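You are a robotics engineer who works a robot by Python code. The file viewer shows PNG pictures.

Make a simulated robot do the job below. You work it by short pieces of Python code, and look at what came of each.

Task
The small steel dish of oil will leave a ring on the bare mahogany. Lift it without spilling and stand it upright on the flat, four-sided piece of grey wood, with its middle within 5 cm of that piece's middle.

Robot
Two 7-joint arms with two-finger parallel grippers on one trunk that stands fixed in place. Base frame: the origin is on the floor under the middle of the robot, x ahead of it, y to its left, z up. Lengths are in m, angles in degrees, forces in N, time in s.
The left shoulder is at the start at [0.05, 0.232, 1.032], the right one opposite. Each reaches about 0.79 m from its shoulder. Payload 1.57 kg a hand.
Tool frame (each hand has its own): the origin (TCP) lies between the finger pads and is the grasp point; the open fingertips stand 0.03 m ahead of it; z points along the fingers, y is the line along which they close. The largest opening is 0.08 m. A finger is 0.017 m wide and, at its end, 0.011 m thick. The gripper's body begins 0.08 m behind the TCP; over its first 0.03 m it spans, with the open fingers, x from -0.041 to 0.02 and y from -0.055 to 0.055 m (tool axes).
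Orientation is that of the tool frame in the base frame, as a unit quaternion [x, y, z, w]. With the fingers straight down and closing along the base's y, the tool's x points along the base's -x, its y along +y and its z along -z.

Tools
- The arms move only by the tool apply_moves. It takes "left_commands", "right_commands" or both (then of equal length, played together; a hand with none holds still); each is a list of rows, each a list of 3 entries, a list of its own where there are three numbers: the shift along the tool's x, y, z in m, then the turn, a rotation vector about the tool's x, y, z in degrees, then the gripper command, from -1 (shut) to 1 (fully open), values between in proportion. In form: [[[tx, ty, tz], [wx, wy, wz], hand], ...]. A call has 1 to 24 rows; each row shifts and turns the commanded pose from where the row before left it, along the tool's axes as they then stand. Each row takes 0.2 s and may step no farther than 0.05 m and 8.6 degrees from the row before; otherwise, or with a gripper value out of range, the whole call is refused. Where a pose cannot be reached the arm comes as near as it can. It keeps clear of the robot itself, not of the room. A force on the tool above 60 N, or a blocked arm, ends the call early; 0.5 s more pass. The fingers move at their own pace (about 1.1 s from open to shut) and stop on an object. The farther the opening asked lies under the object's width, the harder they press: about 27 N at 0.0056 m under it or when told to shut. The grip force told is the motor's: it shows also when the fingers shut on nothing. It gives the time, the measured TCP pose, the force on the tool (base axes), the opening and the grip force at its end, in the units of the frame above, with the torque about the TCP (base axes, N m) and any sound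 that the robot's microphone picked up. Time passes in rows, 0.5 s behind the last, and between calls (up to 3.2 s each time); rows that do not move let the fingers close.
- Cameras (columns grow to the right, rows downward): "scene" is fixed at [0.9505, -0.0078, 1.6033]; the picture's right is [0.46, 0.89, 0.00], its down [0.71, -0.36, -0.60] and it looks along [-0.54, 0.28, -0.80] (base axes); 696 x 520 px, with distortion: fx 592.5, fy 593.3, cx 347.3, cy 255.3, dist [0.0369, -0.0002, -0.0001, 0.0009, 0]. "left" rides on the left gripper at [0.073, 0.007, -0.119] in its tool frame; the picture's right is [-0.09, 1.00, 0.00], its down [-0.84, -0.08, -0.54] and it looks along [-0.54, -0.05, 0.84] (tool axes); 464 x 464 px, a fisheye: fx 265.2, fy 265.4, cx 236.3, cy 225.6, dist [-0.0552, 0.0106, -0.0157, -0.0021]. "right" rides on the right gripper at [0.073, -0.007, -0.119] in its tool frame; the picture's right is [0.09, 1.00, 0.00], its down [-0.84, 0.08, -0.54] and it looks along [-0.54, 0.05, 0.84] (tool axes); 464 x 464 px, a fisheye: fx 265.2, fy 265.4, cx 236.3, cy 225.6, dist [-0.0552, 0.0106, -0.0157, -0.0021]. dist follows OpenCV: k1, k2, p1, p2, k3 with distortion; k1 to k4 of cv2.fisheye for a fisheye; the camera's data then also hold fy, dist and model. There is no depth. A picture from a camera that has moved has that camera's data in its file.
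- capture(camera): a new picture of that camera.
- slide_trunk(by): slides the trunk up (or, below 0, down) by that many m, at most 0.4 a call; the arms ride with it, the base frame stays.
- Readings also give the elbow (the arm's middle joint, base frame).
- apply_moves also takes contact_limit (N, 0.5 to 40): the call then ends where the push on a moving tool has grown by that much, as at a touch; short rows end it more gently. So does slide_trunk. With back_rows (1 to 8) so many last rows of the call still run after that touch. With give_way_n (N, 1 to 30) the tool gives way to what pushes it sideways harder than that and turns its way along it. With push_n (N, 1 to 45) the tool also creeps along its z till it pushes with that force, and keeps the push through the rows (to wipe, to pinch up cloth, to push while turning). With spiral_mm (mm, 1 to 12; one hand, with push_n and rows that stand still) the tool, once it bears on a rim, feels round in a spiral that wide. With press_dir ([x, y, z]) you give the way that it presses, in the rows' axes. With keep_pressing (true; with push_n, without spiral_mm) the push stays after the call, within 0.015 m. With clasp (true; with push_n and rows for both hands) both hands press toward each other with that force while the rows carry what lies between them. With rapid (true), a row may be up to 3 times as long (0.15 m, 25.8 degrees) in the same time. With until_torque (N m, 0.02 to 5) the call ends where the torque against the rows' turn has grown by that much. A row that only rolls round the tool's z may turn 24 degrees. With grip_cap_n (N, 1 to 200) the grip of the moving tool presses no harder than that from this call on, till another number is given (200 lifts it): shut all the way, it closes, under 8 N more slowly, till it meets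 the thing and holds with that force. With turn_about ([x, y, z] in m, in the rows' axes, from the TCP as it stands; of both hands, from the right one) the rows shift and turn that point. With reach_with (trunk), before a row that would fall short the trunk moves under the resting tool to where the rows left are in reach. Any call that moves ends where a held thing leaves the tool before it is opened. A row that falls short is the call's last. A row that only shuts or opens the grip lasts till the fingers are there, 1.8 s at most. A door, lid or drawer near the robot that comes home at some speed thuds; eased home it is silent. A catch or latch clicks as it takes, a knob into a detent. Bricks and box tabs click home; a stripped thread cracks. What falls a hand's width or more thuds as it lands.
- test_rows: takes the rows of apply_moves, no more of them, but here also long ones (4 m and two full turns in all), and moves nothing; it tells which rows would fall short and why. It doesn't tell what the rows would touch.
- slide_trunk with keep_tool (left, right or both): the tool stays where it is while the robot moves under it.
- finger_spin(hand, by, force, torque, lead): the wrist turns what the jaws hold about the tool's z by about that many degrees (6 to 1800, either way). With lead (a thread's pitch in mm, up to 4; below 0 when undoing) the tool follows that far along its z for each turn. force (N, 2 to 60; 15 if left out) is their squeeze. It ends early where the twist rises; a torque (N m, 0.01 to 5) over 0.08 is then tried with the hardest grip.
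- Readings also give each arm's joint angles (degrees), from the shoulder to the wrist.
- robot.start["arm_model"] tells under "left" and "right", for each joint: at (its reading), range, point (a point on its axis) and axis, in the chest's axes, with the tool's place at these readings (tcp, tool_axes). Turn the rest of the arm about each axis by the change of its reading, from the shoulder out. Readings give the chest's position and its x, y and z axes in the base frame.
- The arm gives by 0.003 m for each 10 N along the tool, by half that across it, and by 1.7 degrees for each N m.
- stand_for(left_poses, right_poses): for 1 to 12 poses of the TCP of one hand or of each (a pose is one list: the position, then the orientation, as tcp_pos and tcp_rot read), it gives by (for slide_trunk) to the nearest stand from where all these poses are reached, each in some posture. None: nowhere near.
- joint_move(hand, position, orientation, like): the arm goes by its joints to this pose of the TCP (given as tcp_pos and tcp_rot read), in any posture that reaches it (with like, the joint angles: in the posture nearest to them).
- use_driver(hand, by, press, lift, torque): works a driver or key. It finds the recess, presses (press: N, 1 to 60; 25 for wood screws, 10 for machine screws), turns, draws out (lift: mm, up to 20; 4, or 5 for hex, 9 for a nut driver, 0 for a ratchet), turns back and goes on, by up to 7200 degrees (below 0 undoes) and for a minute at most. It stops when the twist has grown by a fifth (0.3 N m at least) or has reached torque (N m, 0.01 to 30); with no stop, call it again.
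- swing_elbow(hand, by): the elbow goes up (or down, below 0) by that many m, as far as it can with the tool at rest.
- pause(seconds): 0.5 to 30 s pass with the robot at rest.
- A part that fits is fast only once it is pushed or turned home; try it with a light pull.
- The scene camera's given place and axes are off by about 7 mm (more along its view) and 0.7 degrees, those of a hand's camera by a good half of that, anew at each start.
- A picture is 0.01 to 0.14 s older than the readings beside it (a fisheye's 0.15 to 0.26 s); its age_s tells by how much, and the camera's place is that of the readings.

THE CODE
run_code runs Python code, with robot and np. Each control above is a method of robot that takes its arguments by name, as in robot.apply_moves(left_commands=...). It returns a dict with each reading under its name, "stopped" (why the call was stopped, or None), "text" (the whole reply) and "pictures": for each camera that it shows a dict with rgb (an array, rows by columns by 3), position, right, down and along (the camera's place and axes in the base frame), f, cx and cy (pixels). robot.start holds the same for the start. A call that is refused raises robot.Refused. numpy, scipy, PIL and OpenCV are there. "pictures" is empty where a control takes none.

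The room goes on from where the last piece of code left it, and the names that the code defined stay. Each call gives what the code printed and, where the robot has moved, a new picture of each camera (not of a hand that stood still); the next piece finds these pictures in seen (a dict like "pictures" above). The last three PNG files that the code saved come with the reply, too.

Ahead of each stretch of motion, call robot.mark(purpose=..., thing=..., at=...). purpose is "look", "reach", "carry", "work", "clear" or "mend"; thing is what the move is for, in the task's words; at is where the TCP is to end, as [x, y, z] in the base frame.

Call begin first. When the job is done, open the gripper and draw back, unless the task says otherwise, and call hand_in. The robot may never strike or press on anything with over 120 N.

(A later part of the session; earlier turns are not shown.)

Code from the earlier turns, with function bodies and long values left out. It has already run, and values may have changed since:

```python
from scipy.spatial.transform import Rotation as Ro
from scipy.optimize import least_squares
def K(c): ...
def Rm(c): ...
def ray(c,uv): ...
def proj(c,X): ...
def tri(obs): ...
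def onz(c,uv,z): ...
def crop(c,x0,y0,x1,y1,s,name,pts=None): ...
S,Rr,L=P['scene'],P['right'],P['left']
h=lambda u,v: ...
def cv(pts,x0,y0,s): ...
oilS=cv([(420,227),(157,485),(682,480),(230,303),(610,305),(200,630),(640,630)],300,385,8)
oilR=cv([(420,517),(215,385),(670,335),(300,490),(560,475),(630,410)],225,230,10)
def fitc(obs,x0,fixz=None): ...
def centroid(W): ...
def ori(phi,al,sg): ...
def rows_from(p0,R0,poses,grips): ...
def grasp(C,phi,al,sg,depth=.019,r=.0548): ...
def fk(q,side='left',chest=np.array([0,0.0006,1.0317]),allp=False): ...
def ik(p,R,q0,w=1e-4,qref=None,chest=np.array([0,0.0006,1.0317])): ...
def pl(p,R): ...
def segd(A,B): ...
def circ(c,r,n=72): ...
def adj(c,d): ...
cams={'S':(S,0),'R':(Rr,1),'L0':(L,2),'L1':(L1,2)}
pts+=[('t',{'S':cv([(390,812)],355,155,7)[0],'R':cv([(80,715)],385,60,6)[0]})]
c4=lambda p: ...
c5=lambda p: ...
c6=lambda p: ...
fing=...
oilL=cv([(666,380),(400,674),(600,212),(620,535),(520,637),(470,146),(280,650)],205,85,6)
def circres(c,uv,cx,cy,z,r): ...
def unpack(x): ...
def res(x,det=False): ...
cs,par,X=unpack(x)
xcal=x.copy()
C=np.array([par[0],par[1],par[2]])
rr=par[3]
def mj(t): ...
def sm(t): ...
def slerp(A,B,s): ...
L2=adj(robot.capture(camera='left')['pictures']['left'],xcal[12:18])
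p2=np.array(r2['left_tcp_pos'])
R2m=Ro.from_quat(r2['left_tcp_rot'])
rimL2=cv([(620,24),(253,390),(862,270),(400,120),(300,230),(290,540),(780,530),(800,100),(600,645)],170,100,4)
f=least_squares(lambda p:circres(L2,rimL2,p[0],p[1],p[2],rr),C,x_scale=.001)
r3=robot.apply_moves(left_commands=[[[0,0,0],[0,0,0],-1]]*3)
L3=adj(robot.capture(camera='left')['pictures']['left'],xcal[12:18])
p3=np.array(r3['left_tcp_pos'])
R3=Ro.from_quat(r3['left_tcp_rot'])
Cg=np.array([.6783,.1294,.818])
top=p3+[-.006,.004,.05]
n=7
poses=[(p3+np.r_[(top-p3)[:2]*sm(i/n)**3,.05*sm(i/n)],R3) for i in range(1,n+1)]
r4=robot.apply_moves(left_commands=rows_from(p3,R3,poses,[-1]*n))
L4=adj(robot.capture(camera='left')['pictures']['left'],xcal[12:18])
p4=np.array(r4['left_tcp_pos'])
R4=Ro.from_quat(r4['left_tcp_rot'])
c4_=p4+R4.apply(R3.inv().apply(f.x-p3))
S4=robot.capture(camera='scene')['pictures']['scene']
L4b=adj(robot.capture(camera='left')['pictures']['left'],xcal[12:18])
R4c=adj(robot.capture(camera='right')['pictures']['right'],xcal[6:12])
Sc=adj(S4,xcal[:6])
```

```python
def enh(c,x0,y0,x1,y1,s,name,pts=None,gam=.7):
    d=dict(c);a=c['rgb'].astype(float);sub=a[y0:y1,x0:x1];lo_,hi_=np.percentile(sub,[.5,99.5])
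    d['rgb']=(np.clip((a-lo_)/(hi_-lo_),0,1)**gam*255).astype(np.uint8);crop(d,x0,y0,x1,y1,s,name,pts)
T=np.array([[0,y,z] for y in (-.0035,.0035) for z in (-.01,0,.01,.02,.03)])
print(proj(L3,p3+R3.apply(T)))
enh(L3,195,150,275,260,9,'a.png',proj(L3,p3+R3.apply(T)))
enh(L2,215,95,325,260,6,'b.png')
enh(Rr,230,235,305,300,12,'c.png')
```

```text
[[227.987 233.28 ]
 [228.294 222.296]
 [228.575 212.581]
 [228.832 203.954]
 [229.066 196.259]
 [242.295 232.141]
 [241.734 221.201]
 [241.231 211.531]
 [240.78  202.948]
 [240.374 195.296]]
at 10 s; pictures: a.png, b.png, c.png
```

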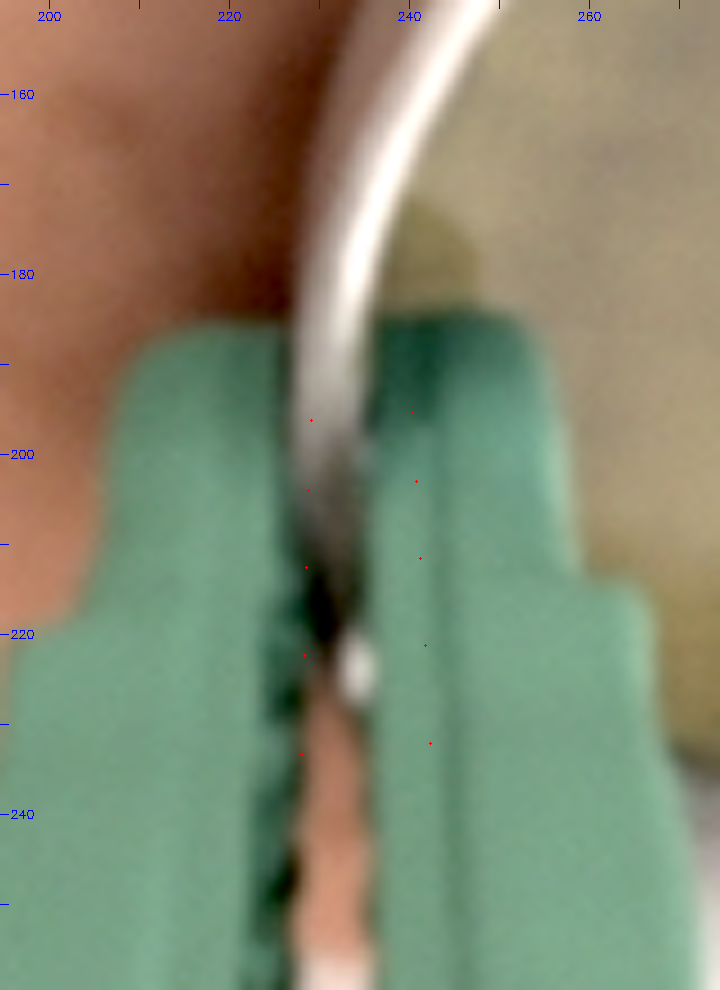

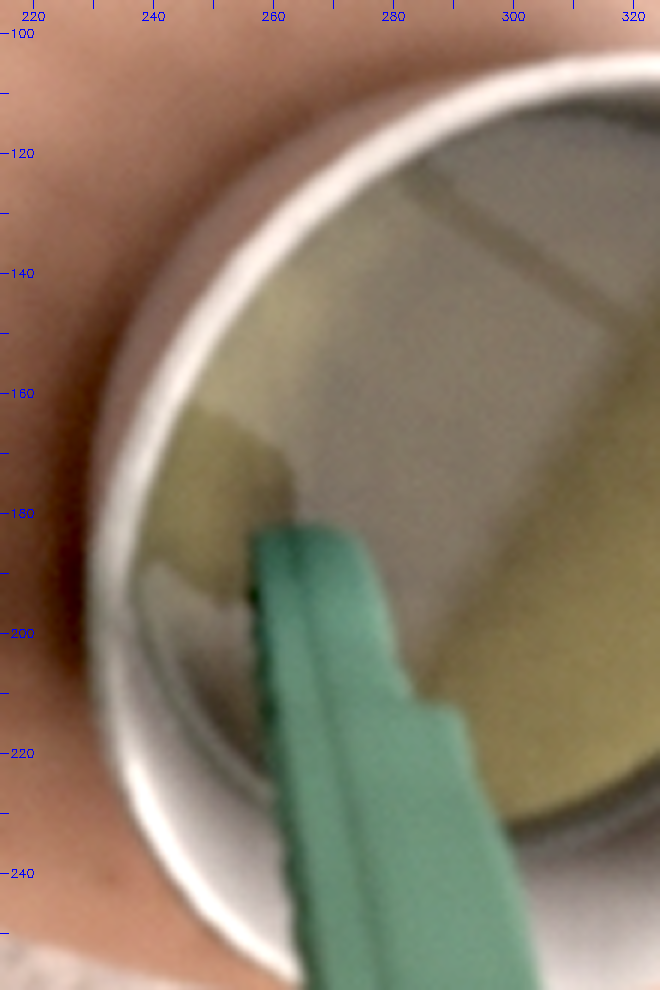

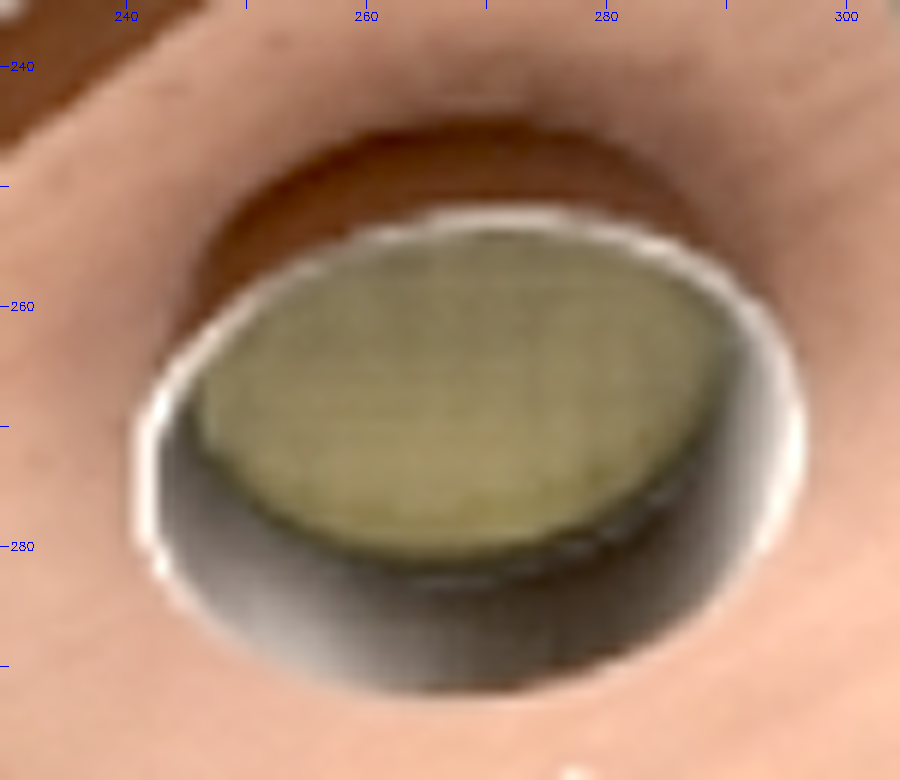

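```python
L2raw=adj(L2,np.zeros(6))
def unadj(c,d):
    M2=Rm(c);M=Ro.from_rotvec(d[3:]).as_matrix().T@M2;o=dict(c);o['position']=c['position']-M.T@d[:3];o['right'],o['down'],o['along']=M;return o
L2r=unadj(L2,xcal[12:18]);L4r=unadj(L4b,xcal[12:18])
crop(L2,385,55,464,135,9,'a.png');crop(L4b,355,50,450,145,8,'b.png')
enh(L2,215,90,400,280,5,'c.png',gam=.8)
```

```text
at 10 s; pictures: a.png, b.png, c.png
```

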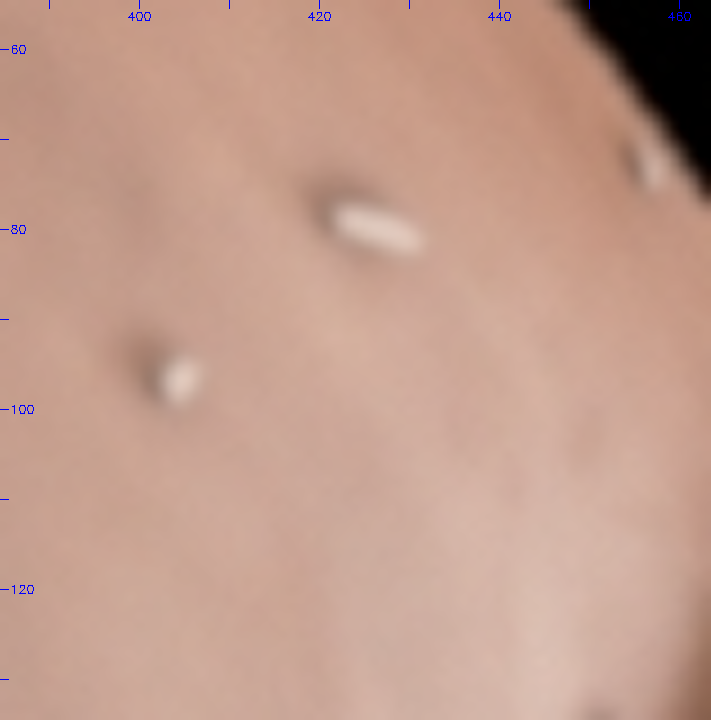

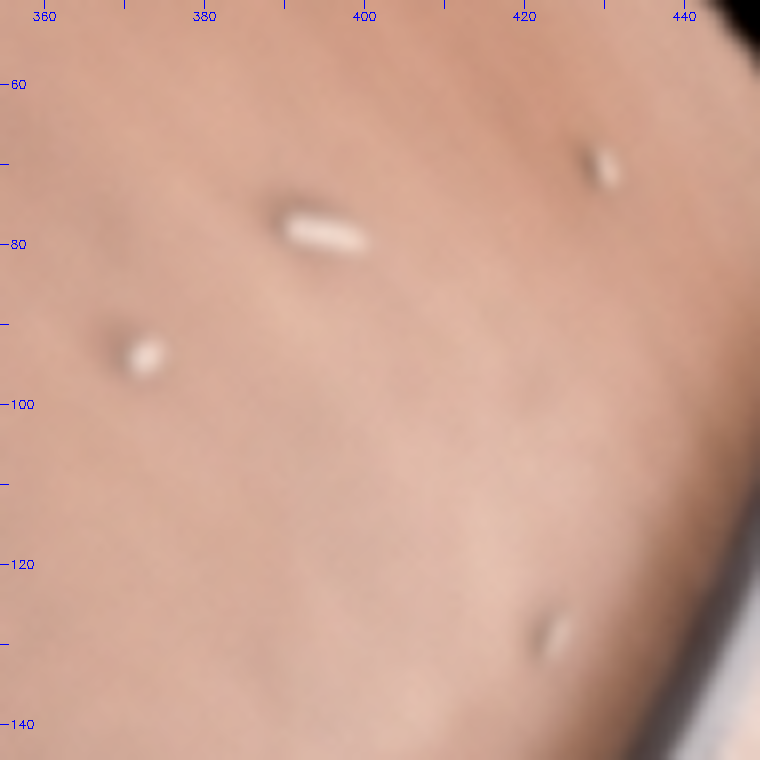

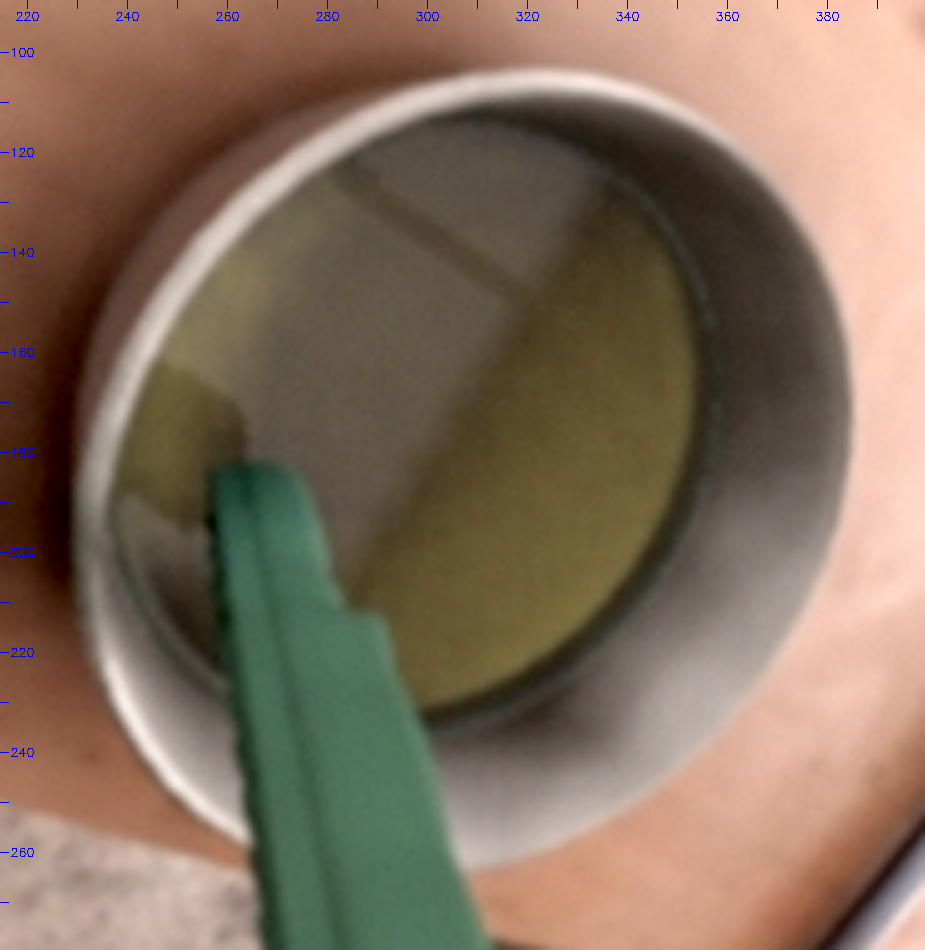

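```python
cams.update({'L2':(L2r,2),'L4':(L4r,2)})
a2=cv([(180,381),(376,228),(652,170)],385,55,9);a4=cv([(147,358),(326,234),(607,168),(556,634)],355,50,8)
for i in range(3): pts[4+i][1]['L2']=a2[i]
for i in range(4): pts[4+i][1]['L4']=a4[i]
rimO={'S':cv([(420,115),(95,435),(743,430),(415,759),(186,208),(650,206),(195,674),(646,666)],300,385,8),
 'R':cv([(500,207),(133,460),(808,440),(450,698),(260,285),(720,275),(230,645),(690,625)],230,235,12),
 'L1':cv([(490,100),(108,480),(805,410),(420,797),(222,214),(706,193),(198,712),(757,596)],205,85,6),
 'L2':cv([(550,69),(853,410),(760,170),(770,660),(600,828),(160,770),(190,245),(330,127),(100,410)],215,90,5)}
footO={'R':cv([(470,120),(350,140),(260,190),(205,260),(580,135),(660,180)],230,235,12),'S':cv([(420,779)],300,385,8),
 'L2':cv([(300,135),(220,203),(160,280),(115,380),(95,470)],215,95,6)}
oilO={'S':oilS,'R':oilR,'L1':oilL,'L2':cv([(698,370),(660,540),(560,660),(430,708),(660,240),(480,123)],215,90,5)}
rimO4=cv([(540,149),(188,490),(822,450),(470,794),(300,237),(740,255),(740,660),(640,752)],190,70,5)
rimO4S=cv([(440,176),(159,460),(727,460),(440,743),(240,257),(643,260),(240,662),(643,660)],290,375,7)
def unpack(x):
    return {k:adj(c,x[6*i:6*i+6]) for k,(c,i) in cams.items()},x[18:34],x[34:].reshape(-1,3)
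def res(x,det=False):
    cs,(cx,cy,zr,rr,zo,ro,zt,zw,zy,hg,tz,th,rf,zf,cx4,cy4),X=unpack(x);o=[]
    o.append(x[:6]/np.r_[.005,.005,.012,[np.radians(.5)]*3]);o.append(x[6:18]/np.tile(np.r_[[.003]*3,[np.radians(.3)]*3],2))
    for (t,ob),Xi in zip(pts,X):
        o.append(np.concatenate([(proj(cs[k],Xi)[0]-v)/(1.2 if t=='y' else .8) for k,v in ob.items()]+[[(Xi[2]-dict(w=zw,t=zt+.001,y=zy)[t])/.0012]]))
    for k,p,Q,sx,sy,ou,uv in fing:
        o.append((proj(cs[k],p+Q.apply([sx*.0085,sy*(hg+ou*th),tz]))[0]-uv)/1.0)
    o.append([(hg-.041)/.002,(tz-.03)/.001,(th-.01)/.002])
    for k,v in rimO.items(): o.append(circres(cs[k],v,cx,cy,zr,rr)/.7)
    o.append(circres(cs['L4'],rimO4,cx4,cy4,zr,rr)/.7);o.append(circres(cs['S'],rimO4S,cx4,cy4,zr,rr)/.7)
    for k,v in oilO.items(): o.append(circres(cs[k],v,cx,cy,zo,ro)/.8)
    for k,v in footO.items(): o.append(circres(cs[k],v,cx,cy,zf,rf)/.8)
    return o if det else np.concatenate(o)
x0=np.r_[xcal[:31],.783,.68,.129,xcal[31:]]
sol=least_squares(res,x0,x_scale=.001);x=sol.x
cs,par2,X=unpack(x);print(x[:18].reshape(3,6)*np.r_[[1000]*3,[57.3]*3]);print(dict(zip('cx cy zr rr zo ro zt zw zy hg tz th rf zf cx4 cy4'.split(),par2.round(4).tolist())))
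print(np.sqrt(np.diag(np.linalg.inv(sol.jac.T@sol.jac)))[18:34]*1000)
O=res(x,True)
for o in O[:16]+O[-13:]: print(np.round(o,1))
print(centroid(X[:4]),X[:4].mean(0))
```

```text
[[ 5.646  0.074 24.301 -0.455  0.88  -0.645]
 [ 0.494  0.334  2.306 -0.167  0.02   0.314]
 [ 0.566 -1.621  3.505  0.199  0.048  0.055]]
{'cx': 0.6785, 'cy': 0.1287, 'zr': 0.8145, 'rr': 0.0542, 'zo': 0.7893, 'ro': 0.0445, 'zt': 0.7813, 'zw': 0.7993, 'zy': 0.8051, 'hg': 0.0414, 'tz': 0.0295, 'th': 0.0092, 'rf': 0.0489, 'zf': 0.7852, 'cx4': 0.6783, 'cy4': 0.1295}
[0.442 0.457 1.186 0.203 1.315 0.293 1.715 1.833 2.305 0.3   0.904 0.649 0.87  2.674 0.504 0.5  ]
[ 1.1  0.   2.  -0.9  1.8 -1.3]
[ 0.2  0.1  0.8 -0.6  0.1  1.   0.2 -0.5  1.2  0.7  0.2  0.2]
[-0.5  0.1 -0.1 -0.2  0.4  0.2  0.1]
[-0.8 -0.   0.7  0.5 -0.3]
[-0.4 -0.2 -0.7  0.5  0.5 -0.2  0. ]
[-0.9 -0.1 -0.7 -0.4  1.2  0.6  0.1]
[-1.   0.1  0.6  0.   0.4  0.1 -1.   0.4  1.8 -0.   0.1]
[-1.1 -0.3  0.3 -0.1 -0.8  0.4  1.9 -0.  -0. ]
[-0.3 -0.   0.4 -0.3 -1.  -0.   1.4  0.3  0. ]
[-1.  -0.1  0.5 -0.4  1.3  0.4 -0.3]
[-0.1 -0.3 -0.5 -0.1  0.2]
[-0.1 -0.1  0.   0.4 -0.2]
[-0.4  0.1  0.6  0.4 -0.1]
[-0.2  0.3  0.5 -0.5  0.3]
[-0.4  0.1  0.6  0.4 -0. ]
[ 0.  -0.1 -0.1  0.  -0. ]
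[ 0.2 -0.8 -0.6 -0.9  0.5  0.5 -0.4 -1. ]
[ 0.4  0.8 -0.  -0.4 -0.2 -0.4  0.4 -0.1]
[ 0.4 -2.1  2.6 -0.4 -1.5  0.6 -0.7  1.9]
[ 0.6 -0.3 -1.4 -0.5  2.7 -0.6  0.7  0.2  0.7]
[ 0.3  0.1  0.5 -0.8  2.8 -4.1 -0.1  1.2]
[-1.5 -1.3  0.2  1.5 -1.3 -1.1  0.9  1.2]
[ 0.3  0.1 -0.2  0.8  0.4 -0.3 -0.4]
[ 0.1 -0.1  1.9 -0.1 -0.3 -0.2]
[-0.5  0.1  1.1 -1.2 -0.1  1.  -0.4]
[-0.9  0.5  1.9 -0.5 -1.1 -0.4]
[ 0.1  0.5  0.4 -0.5 -0.2 -0.9]
[-1.3]
[0.3 0.1 0.2 0.  0.3]
[0.379 0.434] [0.392 0.432 0.799]
at 10 s; pictures: none, as the robot has not moved
```

```python
xcal=x.copy();zt=par2[6];Wq=X[:4].copy();Wc=np.r_[centroid(Wq),par2[7]]
C=np.array([.6783,.1295,.815]);AL=11
g,Rg=grasp(C,-9,AL,1,depth=.0235,r=.0529);print(g)
n=8;poses=[];d=Rg.inv().apply(p4-g);print(d)
for i in range(1,n+1):
    t=i/n;a=sm(min(1,t*1.6));b=sm(t)
    poses.append((g+Rg.apply([d[0]*(1-a),d[1]*(1-a),d[2]*(1-b)]),slerp(R4,Rg,a)))
robot.mark(purpose="mend",thing="small steel dish of oil",at=[float(v) for v in g])
r5=robot.apply_moves(left_commands=rows_from(p4,R4,poses,[-.4]*n));print(r5['text'])
p5=np.array(r5['left_tcp_pos']);R5=Ro.from_quat(r5['left_tcp_rot'])
L5=adj(robot.capture(camera='left')['pictures']['left'],xcal[12:18])
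enh(L5,170,90,410,300,4,'a.png',np.vstack([proj(L5,circ(C,.0542)),proj(L5,circ([C[0],C[1],.7893],.0445,36))]))
```

```text
[0.625 0.138 0.821]
[ 0.002  0.004 -0.056]
time: 12.2
left_tcp_pos: [0.6254, 0.1366, 0.8203]
left_tcp_rot: [0.757, 0.646, 0.064, 0.074]
left_wrist_force: [0.3, -0.2, -0.6]
left_wrist_torque: [-0.01, -0.02, -0.01]
left_gripper_width: 0.024
left_finger_force: 0.1
left_joint angles: [90.2, 15.1, -91.9, 49.9, 86.4, -78.7, -63.9]
left_elbow: [0.3415, 0.2933, 1.0321]
right_tcp_pos: [0.4098, 0.0388, 1.0669]
right_tcp_rot: [0.001, 1.0, 0.0, 0.0]
right_wrist_force: [0.6, 1.2, 0.3]
right_wrist_torque: [-0.01, 0.01, -0.01]
right_gripper_width: 0.08
right_finger_force: 0.0
right_joint angles: [112.8, -2.3, -71.2, 64.3, 104.4, -115.0, 73.6]
right_elbow: [0.3179, -0.2037, 1.1541]
left joints allow a turn about the tool's z of: [100.0, -230.0]
trunk travel left (down, up): [-0.2, 0.243]
chest position: [0.0, 0.0005, 1.0334]
chest axes: [[1.0, 0.0, 0.0], [0.0, 1.0, -0.0001], [0.0, 0.0001, 1.0]]
at 12 s; pictures: scene, left, a.png
```

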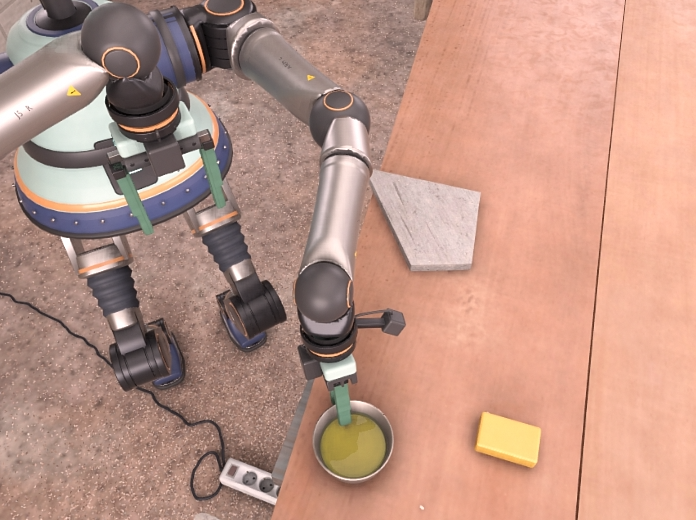

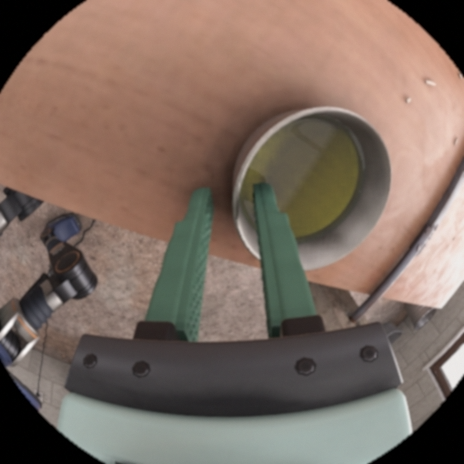

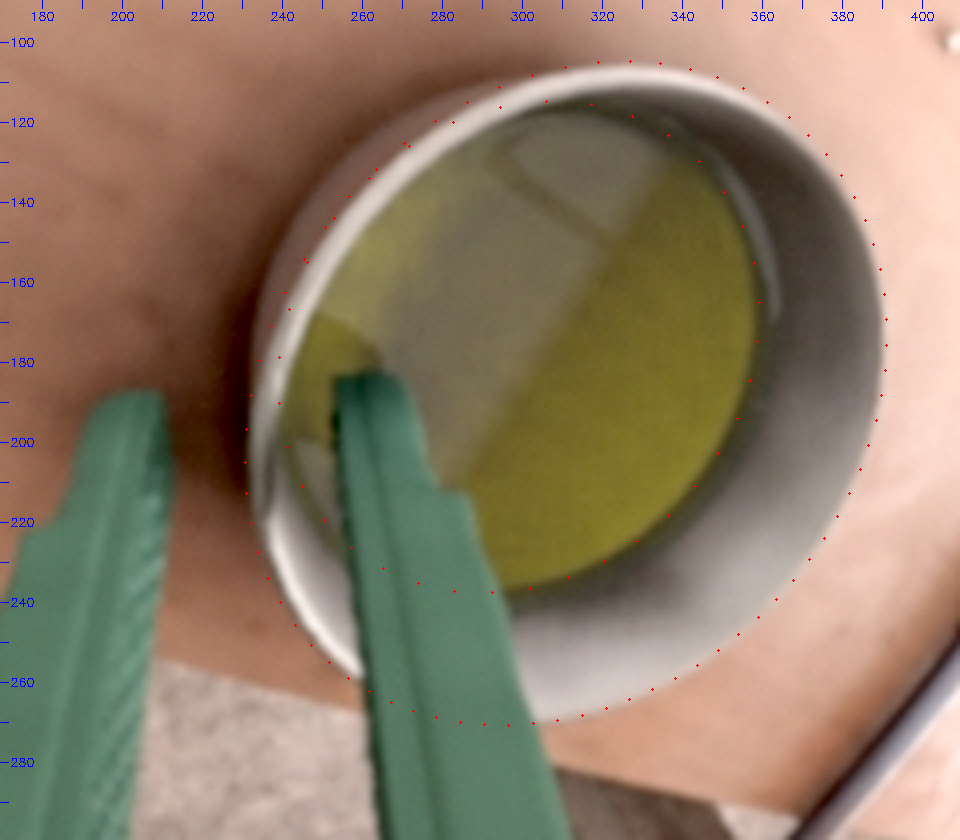

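```python
robot.mark(purpose="mend",thing="small steel dish of oil",at=[float(v) for v in p5])
r6=robot.apply_moves(left_commands=[[[0,0,0],[0,0,0],-1]]*4);print(r6['text'][:330])
L6=adj(robot.capture(camera='left')['pictures']['left'],xcal[12:18])
p6=np.array(r6['left_tcp_pos']);R6=Ro.from_quat(r6['left_tcp_rot'])
robot.mark(purpose="carry",thing="small steel dish of oil",at=[float(v) for v in p6+[0,0,.005]])
poses=[(p6+[0,0,z],R6) for z in (.001,.0025,.004,.005,.005,.005,.005,.005)]
r7=robot.apply_moves(left_commands=rows_from(p6,R6,poses,[-1]*8));print(r7['text'][:330])
L7=adj(robot.capture(camera='left')['pictures']['left'],xcal[12:18])
enh(L6,190,90,410,300,4,'a.png');enh(L7,190,90,410,300,4,'b.png')
```

```text
time: 13.5
left_tcp_pos: [0.6254, 0.1365, 0.8203]
left_tcp_rot: [0.757, 0.646, 0.064, 0.073]
left_wrist_force: [0.6, 0.4, 0.0]
left_mean force: [0.15, -0.18, 0.11]
left_wrist_torque: [0.0, 0.05, 0.0]
left_gripper_width: 0.0038
left_finger_force: 27.2
left_joint angles: [90.2, 15.1, -91.9, 49.8, 86.4, -78.7, -64.0]
left_elbow: [0
time: 15.2
left_tcp_pos: [0.6251, 0.1376, 0.826]
left_tcp_rot: [0.757, 0.646, 0.064, 0.073]
left_wrist_force: [-0.2, 0.2, -1.1]
left_mean force: [-0.13, 0.1, -0.91]
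left_wrist_torque: [-0.01, 0.05, 0.0]
left_gripper_width: 0.0038
left_finger_force: 27.2
left_joint angles: [90.6, 15.2, -91.6, 49.9, 86.5, -79.3, -64.0]
left_elbow:
at 15 s; pictures: scene, left, a.png, b.png
```

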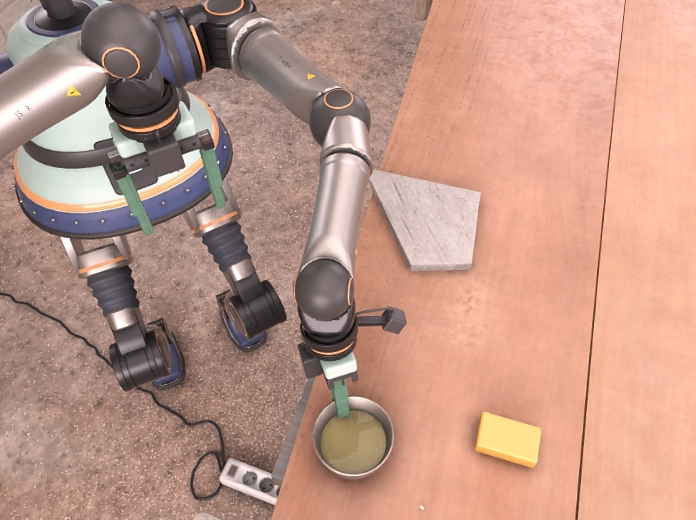

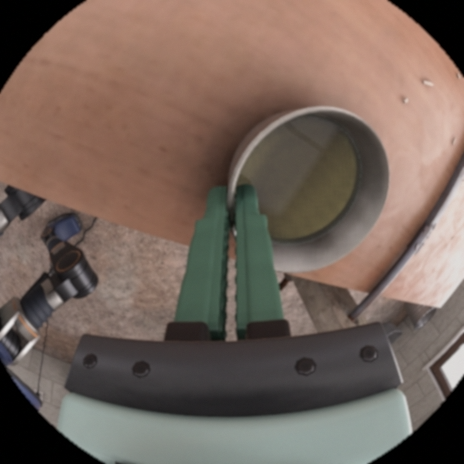

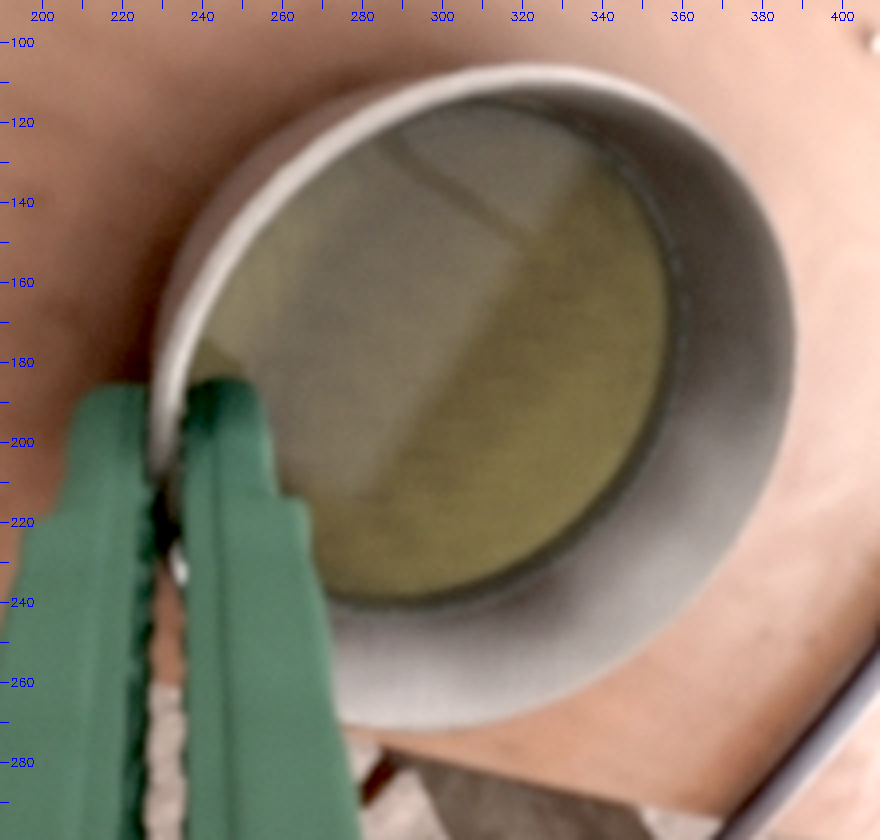

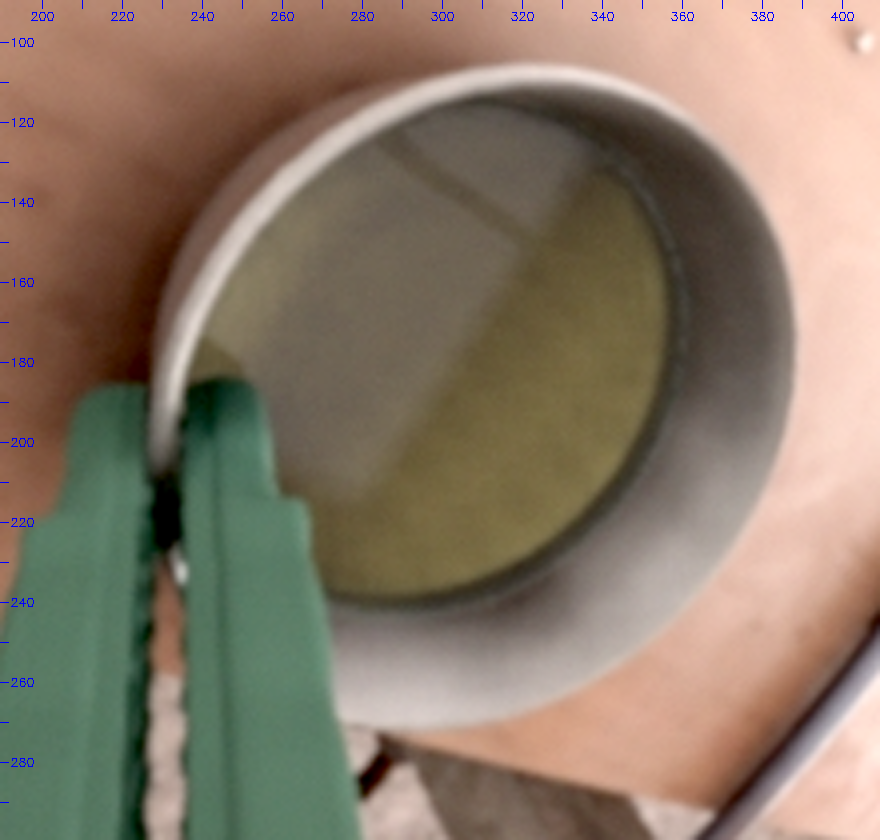

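```python
p7=np.array(r7['left_tcp_pos']);R7=Ro.from_quat(r7['left_tcp_rot'])
n=7;top=p7+[-.004,.004,.03]
poses=[(p7+np.r_[(top-p7)[:2]*sm(i/n)**2,.03*sm(i/n)],R7) for i in range(1,n+1)]
robot.mark(purpose="carry",thing="small steel dish of oil",at=[float(v) for v in top])
r8=robot.apply_moves(left_commands=rows_from(p7,R7,poses,[-1]*n));print(r8['text'][:330])
L8=adj(robot.capture(camera='left')['pictures']['left'],xcal[12:18])
enh(L8,190,90,410,300,4,'b.png')
Sc=adj(S,xcal[:6]);print(onz(Sc,np.array([h(545,1035),h(670,625),h(765,330)]),zt))
```

```text
time: 16.8
left_tcp_pos: [0.6214, 0.1437, 0.8568]
left_tcp_rot: [0.757, 0.646, 0.063, 0.074]
left_wrist_force: [-0.3, -0.1, -0.8]
left_wrist_torque: [-0.01, 0.04, 0.0]
left_gripper_width: 0.0038
left_finger_force: 27.4
left_joint angles: [93.3, 16.6, -90.1, 51.8, 87.1, -82.7, -63.8]
left_elbow: [0.3359, 0.298, 1.0503]
right_tcp_
[[ 0.711 -0.003  0.781]
 [ 0.474  0.204  0.781]
 [ 0.217  0.435  0.781]]
at 17 s; pictures: scene, left, b.png
```

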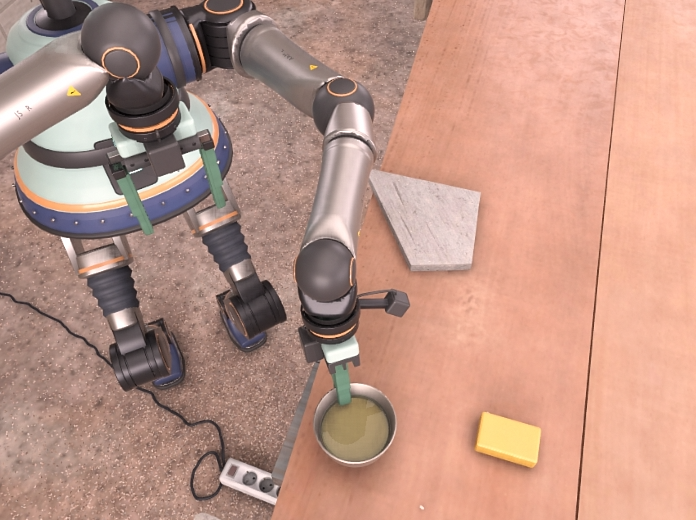

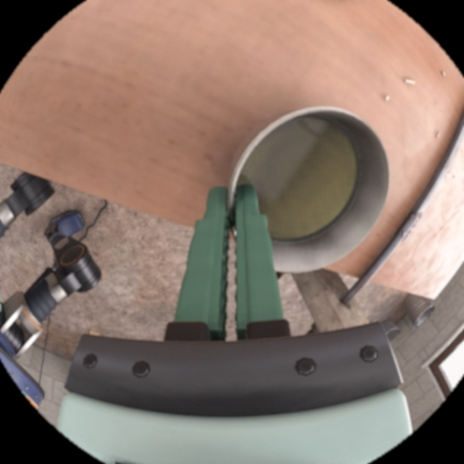

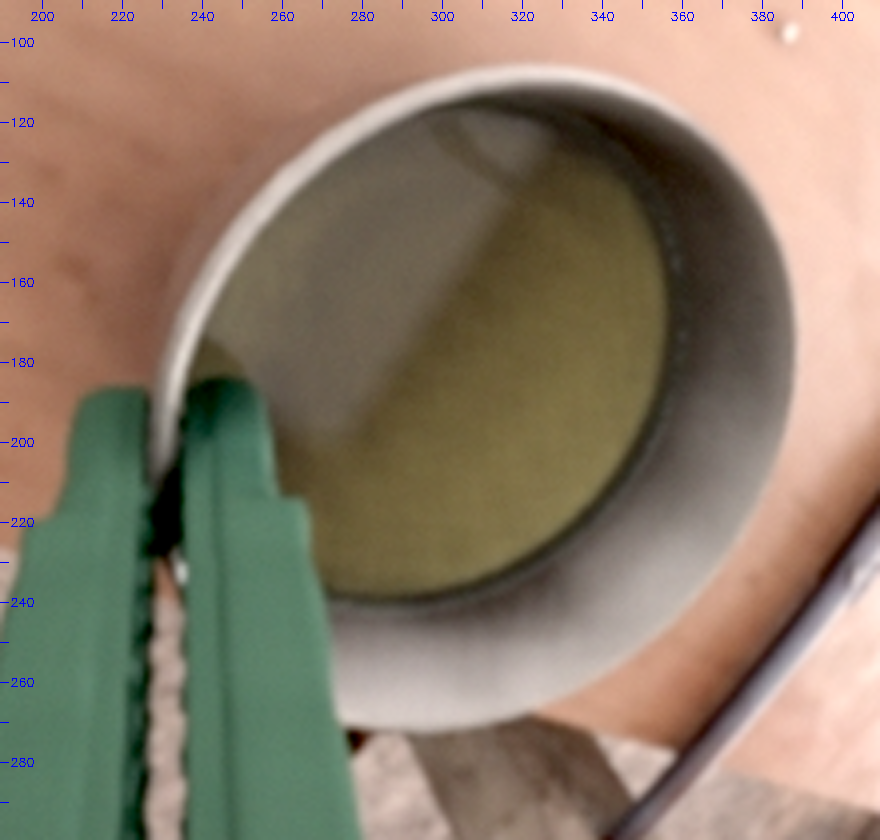

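```python
p8=np.array(r8['left_tcp_pos']);R8=Ro.from_quat(r8['left_tcp_rot'])
Cg=np.array([.6777,.1297,zt]);off=R6.inv().apply(Cg-p6)   # dish foot centre in the tool frame
c8=p8+R8.apply(off);tgt=np.array([.381,.435,Wc[2]+.011]);print(c8,Wc)
n=22;poses=[]
for i in range(1,n+1):
    t=i/n;s=mj(t);Q=Ro.from_euler('z',24*s,degrees=True)*R8
    c=c8+(tgt-c8)*s;c[2]=c8[2]+.006*sm(min(1,t/.4))+(tgt[2]-c8[2]-.006)*sm(max(0,(t-.65)/.35))
    poses.append((c-Q.apply(off),Q))
rows=rows_from(p8,R8,poses,[-1]*n)
t=robot.test_rows(left_commands=rows);print(t['text'])
if 'every row' in t['text']:
    robot.mark(purpose="carry",thing="small steel dish of oil",at=[float(v) for v in poses[-1][0]])
    r9=robot.apply_moves(left_commands=rows);print(r9['text'])
    p9=np.array(r9['left_tcp_pos']);R9=Ro.from_quat(r9['left_tcp_rot']);print(p9+R9.apply(off),np.degrees((R9*R6.inv()).as_rotvec()))
    L9=adj(robot.capture(camera='left')['pictures']['left'],xcal[12:18])
    crop(L9,0,0,464,340,2,'b.png',proj(L9,np.concatenate([np.linspace(Wq[i],Wq[(i+1)%4],15) for i in range(4)])))
```

```text
[0.674 0.137 0.818] [0.379 0.434 0.799]
every row is in reach
time: 21.5
left_tcp_pos: [0.3288, 0.4197, 0.8476]
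left_tcp_rot: [0.608, 0.788, 0.076, 0.059]
left_wrist_force: [0.2, -0.2, -1.3]
left_wrist_torque: [-0.04, 0.11, 0.0]
left_gripper_width: 0.0038
left_finger_force: 27.1
left_joint angles: [96.6, 97.5, -90.7, 125.7, 85.2, -87.0, -47.2]
left_elbow: [0.0305, 0.5287, 1.0262]
right_tcp_pos: [0.4098, 0.0388, 1.0669]
right_tcp_rot: [0.001, 1.0, 0.0, 0.0]
right_wrist_force: [0.7, -0.2, -0.3]
right_wrist_torque: [0.04, 0.0, 0.02]
right_gripper_width: 0.08
right_finger_force: 0.1
right_joint angles: [113.2, -2.5, -71.0, 63.6, 104.5, -115.3, 73.4]
right_elbow: [0.3206, -0.1985, 1.148]
left joints allow a turn about the tool's z of: [120.0, -220.0]
trunk travel left (down, up): [-0.2, 0.243]
chest position: [-0.0002, 0.0, 1.0274]
chest axes: [[1.0, 0.0, 0.0], [0.0, 1.0, -0.0001], [0.0, 0.0001, 1.0]]
[0.379 0.434 0.809] [-0.186  0.091 23.724]
at 22 s; pictures: scene, left, b.png
```

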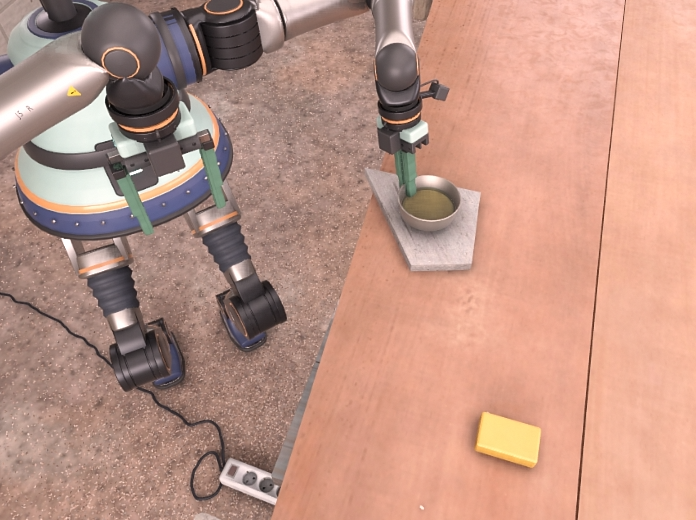

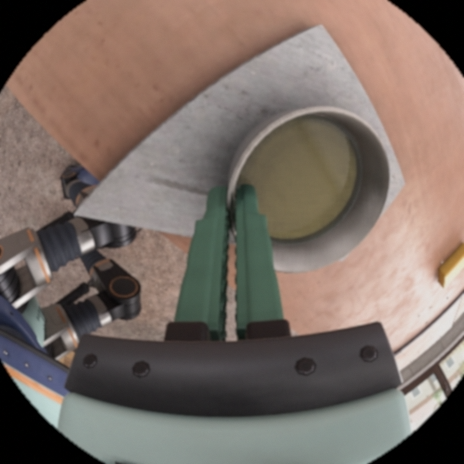

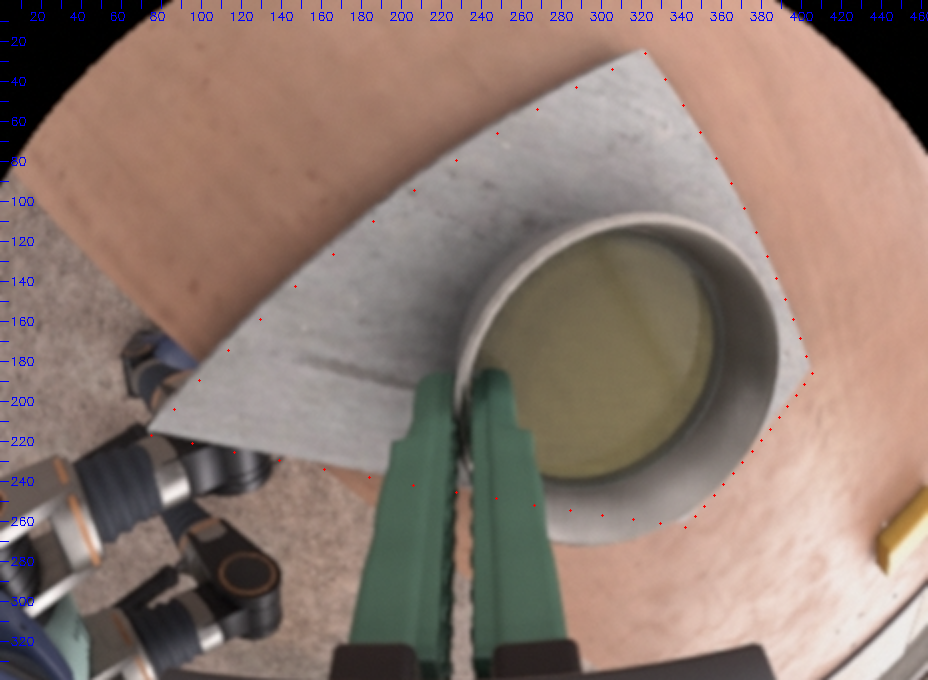

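```python
zs=np.cumsum([.002,.0025,.002,.0015,.001,.001,.001,.001,.001,.001,.001])
poses=[(p9-[0,0,z],R9) for z in zs]
robot.mark(purpose="carry",thing="small steel dish of oil",at=[float(v) for v in p9-[0,0,.01]])
r10=robot.apply_moves(left_commands=rows_from(p9,R9,poses,[-1]*len(zs)),contact_limit=2.0);print(r10['stopped'],r10['text'][:450])
p10=np.array(r10['left_tcp_pos']);R10=Ro.from_quat(r10['left_tcp_rot']);print(p10+R10.apply(off))
```

```text
stopped in row 7 (left hand): the force on the tool changed by as much as was asked; the commanded pose now lies on the row's line, as far along as the tool got time: 23.4
left_tcp_pos: [0.3305, 0.4199, 0.8396]
left_tcp_rot: [0.608, 0.788, 0.076, 0.06]
left_wrist_force: [0.2, 0.7, 0.6]
left_wrist_torque: [0.02, 0.03, 0.0]
left_gripper_width: 0.0038
left_finger_force: 27.3
left_joint angles: [95.4, 97.5, -91.6, 125.8, 84.1, -85.3, -46.9]
left_elbow: [0.0315, 0.5253, 1.0287]
right_tcp_pos: [0.4098, 0.0387, 1.0669]
right_tcp_rot: [0.001, 1.0, 0.0, 0.0]
right_wrist_force: [0.2, -0.4, 0.3]
right_wrist_torque:
[0.381 0.435 0.801]
at 23 s; pictures: scene, left
```

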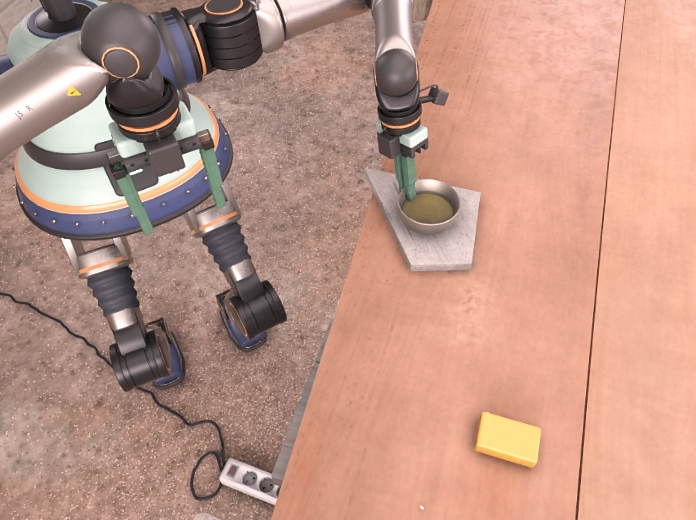

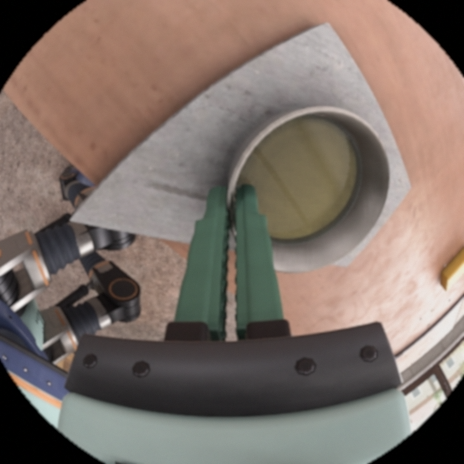

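```python
n=8;poses=[(p10,R10)]*4;gr=[-.35]*4
for i in range(1,n+1):
    s=sm(i/n);poses.append((p10+R10.apply([0,0,-.12*s]),R10));gr.append(-.35 if s<.4 else 1)
rows=rows_from(p10,R10,poses,gr)
t=robot.test_rows(left_commands=rows);print(t['text'])
if 'every row' in t['text']:
    robot.mark(purpose="clear",thing="small steel dish of oil",at=[float(v) for v in poses[-1][0]])
    r11=robot.apply_moves(left_commands=rows);print(r11['stopped'],r11['text'][:330])
    Sf=adj(robot.capture(camera='scene')['pictures']['scene'],xcal[:6]);Lf=adj(robot.capture(camera='left')['pictures']['left'],xcal[12:18])
    cf=p10+R10.apply(off);Wl=np.concatenate([np.linspace(Wq[i],Wq[(i+1)%4],15) for i in range(4)])
    ov=np.vstack([Wl,circ(cf+[0,0,.0335],.0542,36)])
    crop(Sf,355,155,495,285,7,'a.png',proj(Sf,ov));crop(Lf,100,20,400,280,3,'b.png',proj(Lf,ov));crop(Sf,280,230,560,520,3,'c.png')
    print(cf[:2]-Wc[:2],cf[:2]-Wq.mean(0)[:2])
```

```text
every row is in reach
None time: 26.4
left_tcp_pos: [0.3084, 0.4116, 0.956]
left_tcp_rot: [0.608, 0.787, 0.078, 0.062]
left_wrist_force: [-0.9, -0.3, 1.0]
left_wrist_torque: [-0.03, -0.01, 0.01]
left_gripper_width: 0.0799
left_finger_force: 0.1
left_joint angles: [104.5, 94.3, -73.9, 124.0, 98.5, -107.7, -45.0]
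left_elbow: [0.046, 0.5286, 1.0336]
right_tc
[0.002 0.001] [-0.01   0.003]
at 26 s; pictures: scene, left, a.png, b.png, c.png
```

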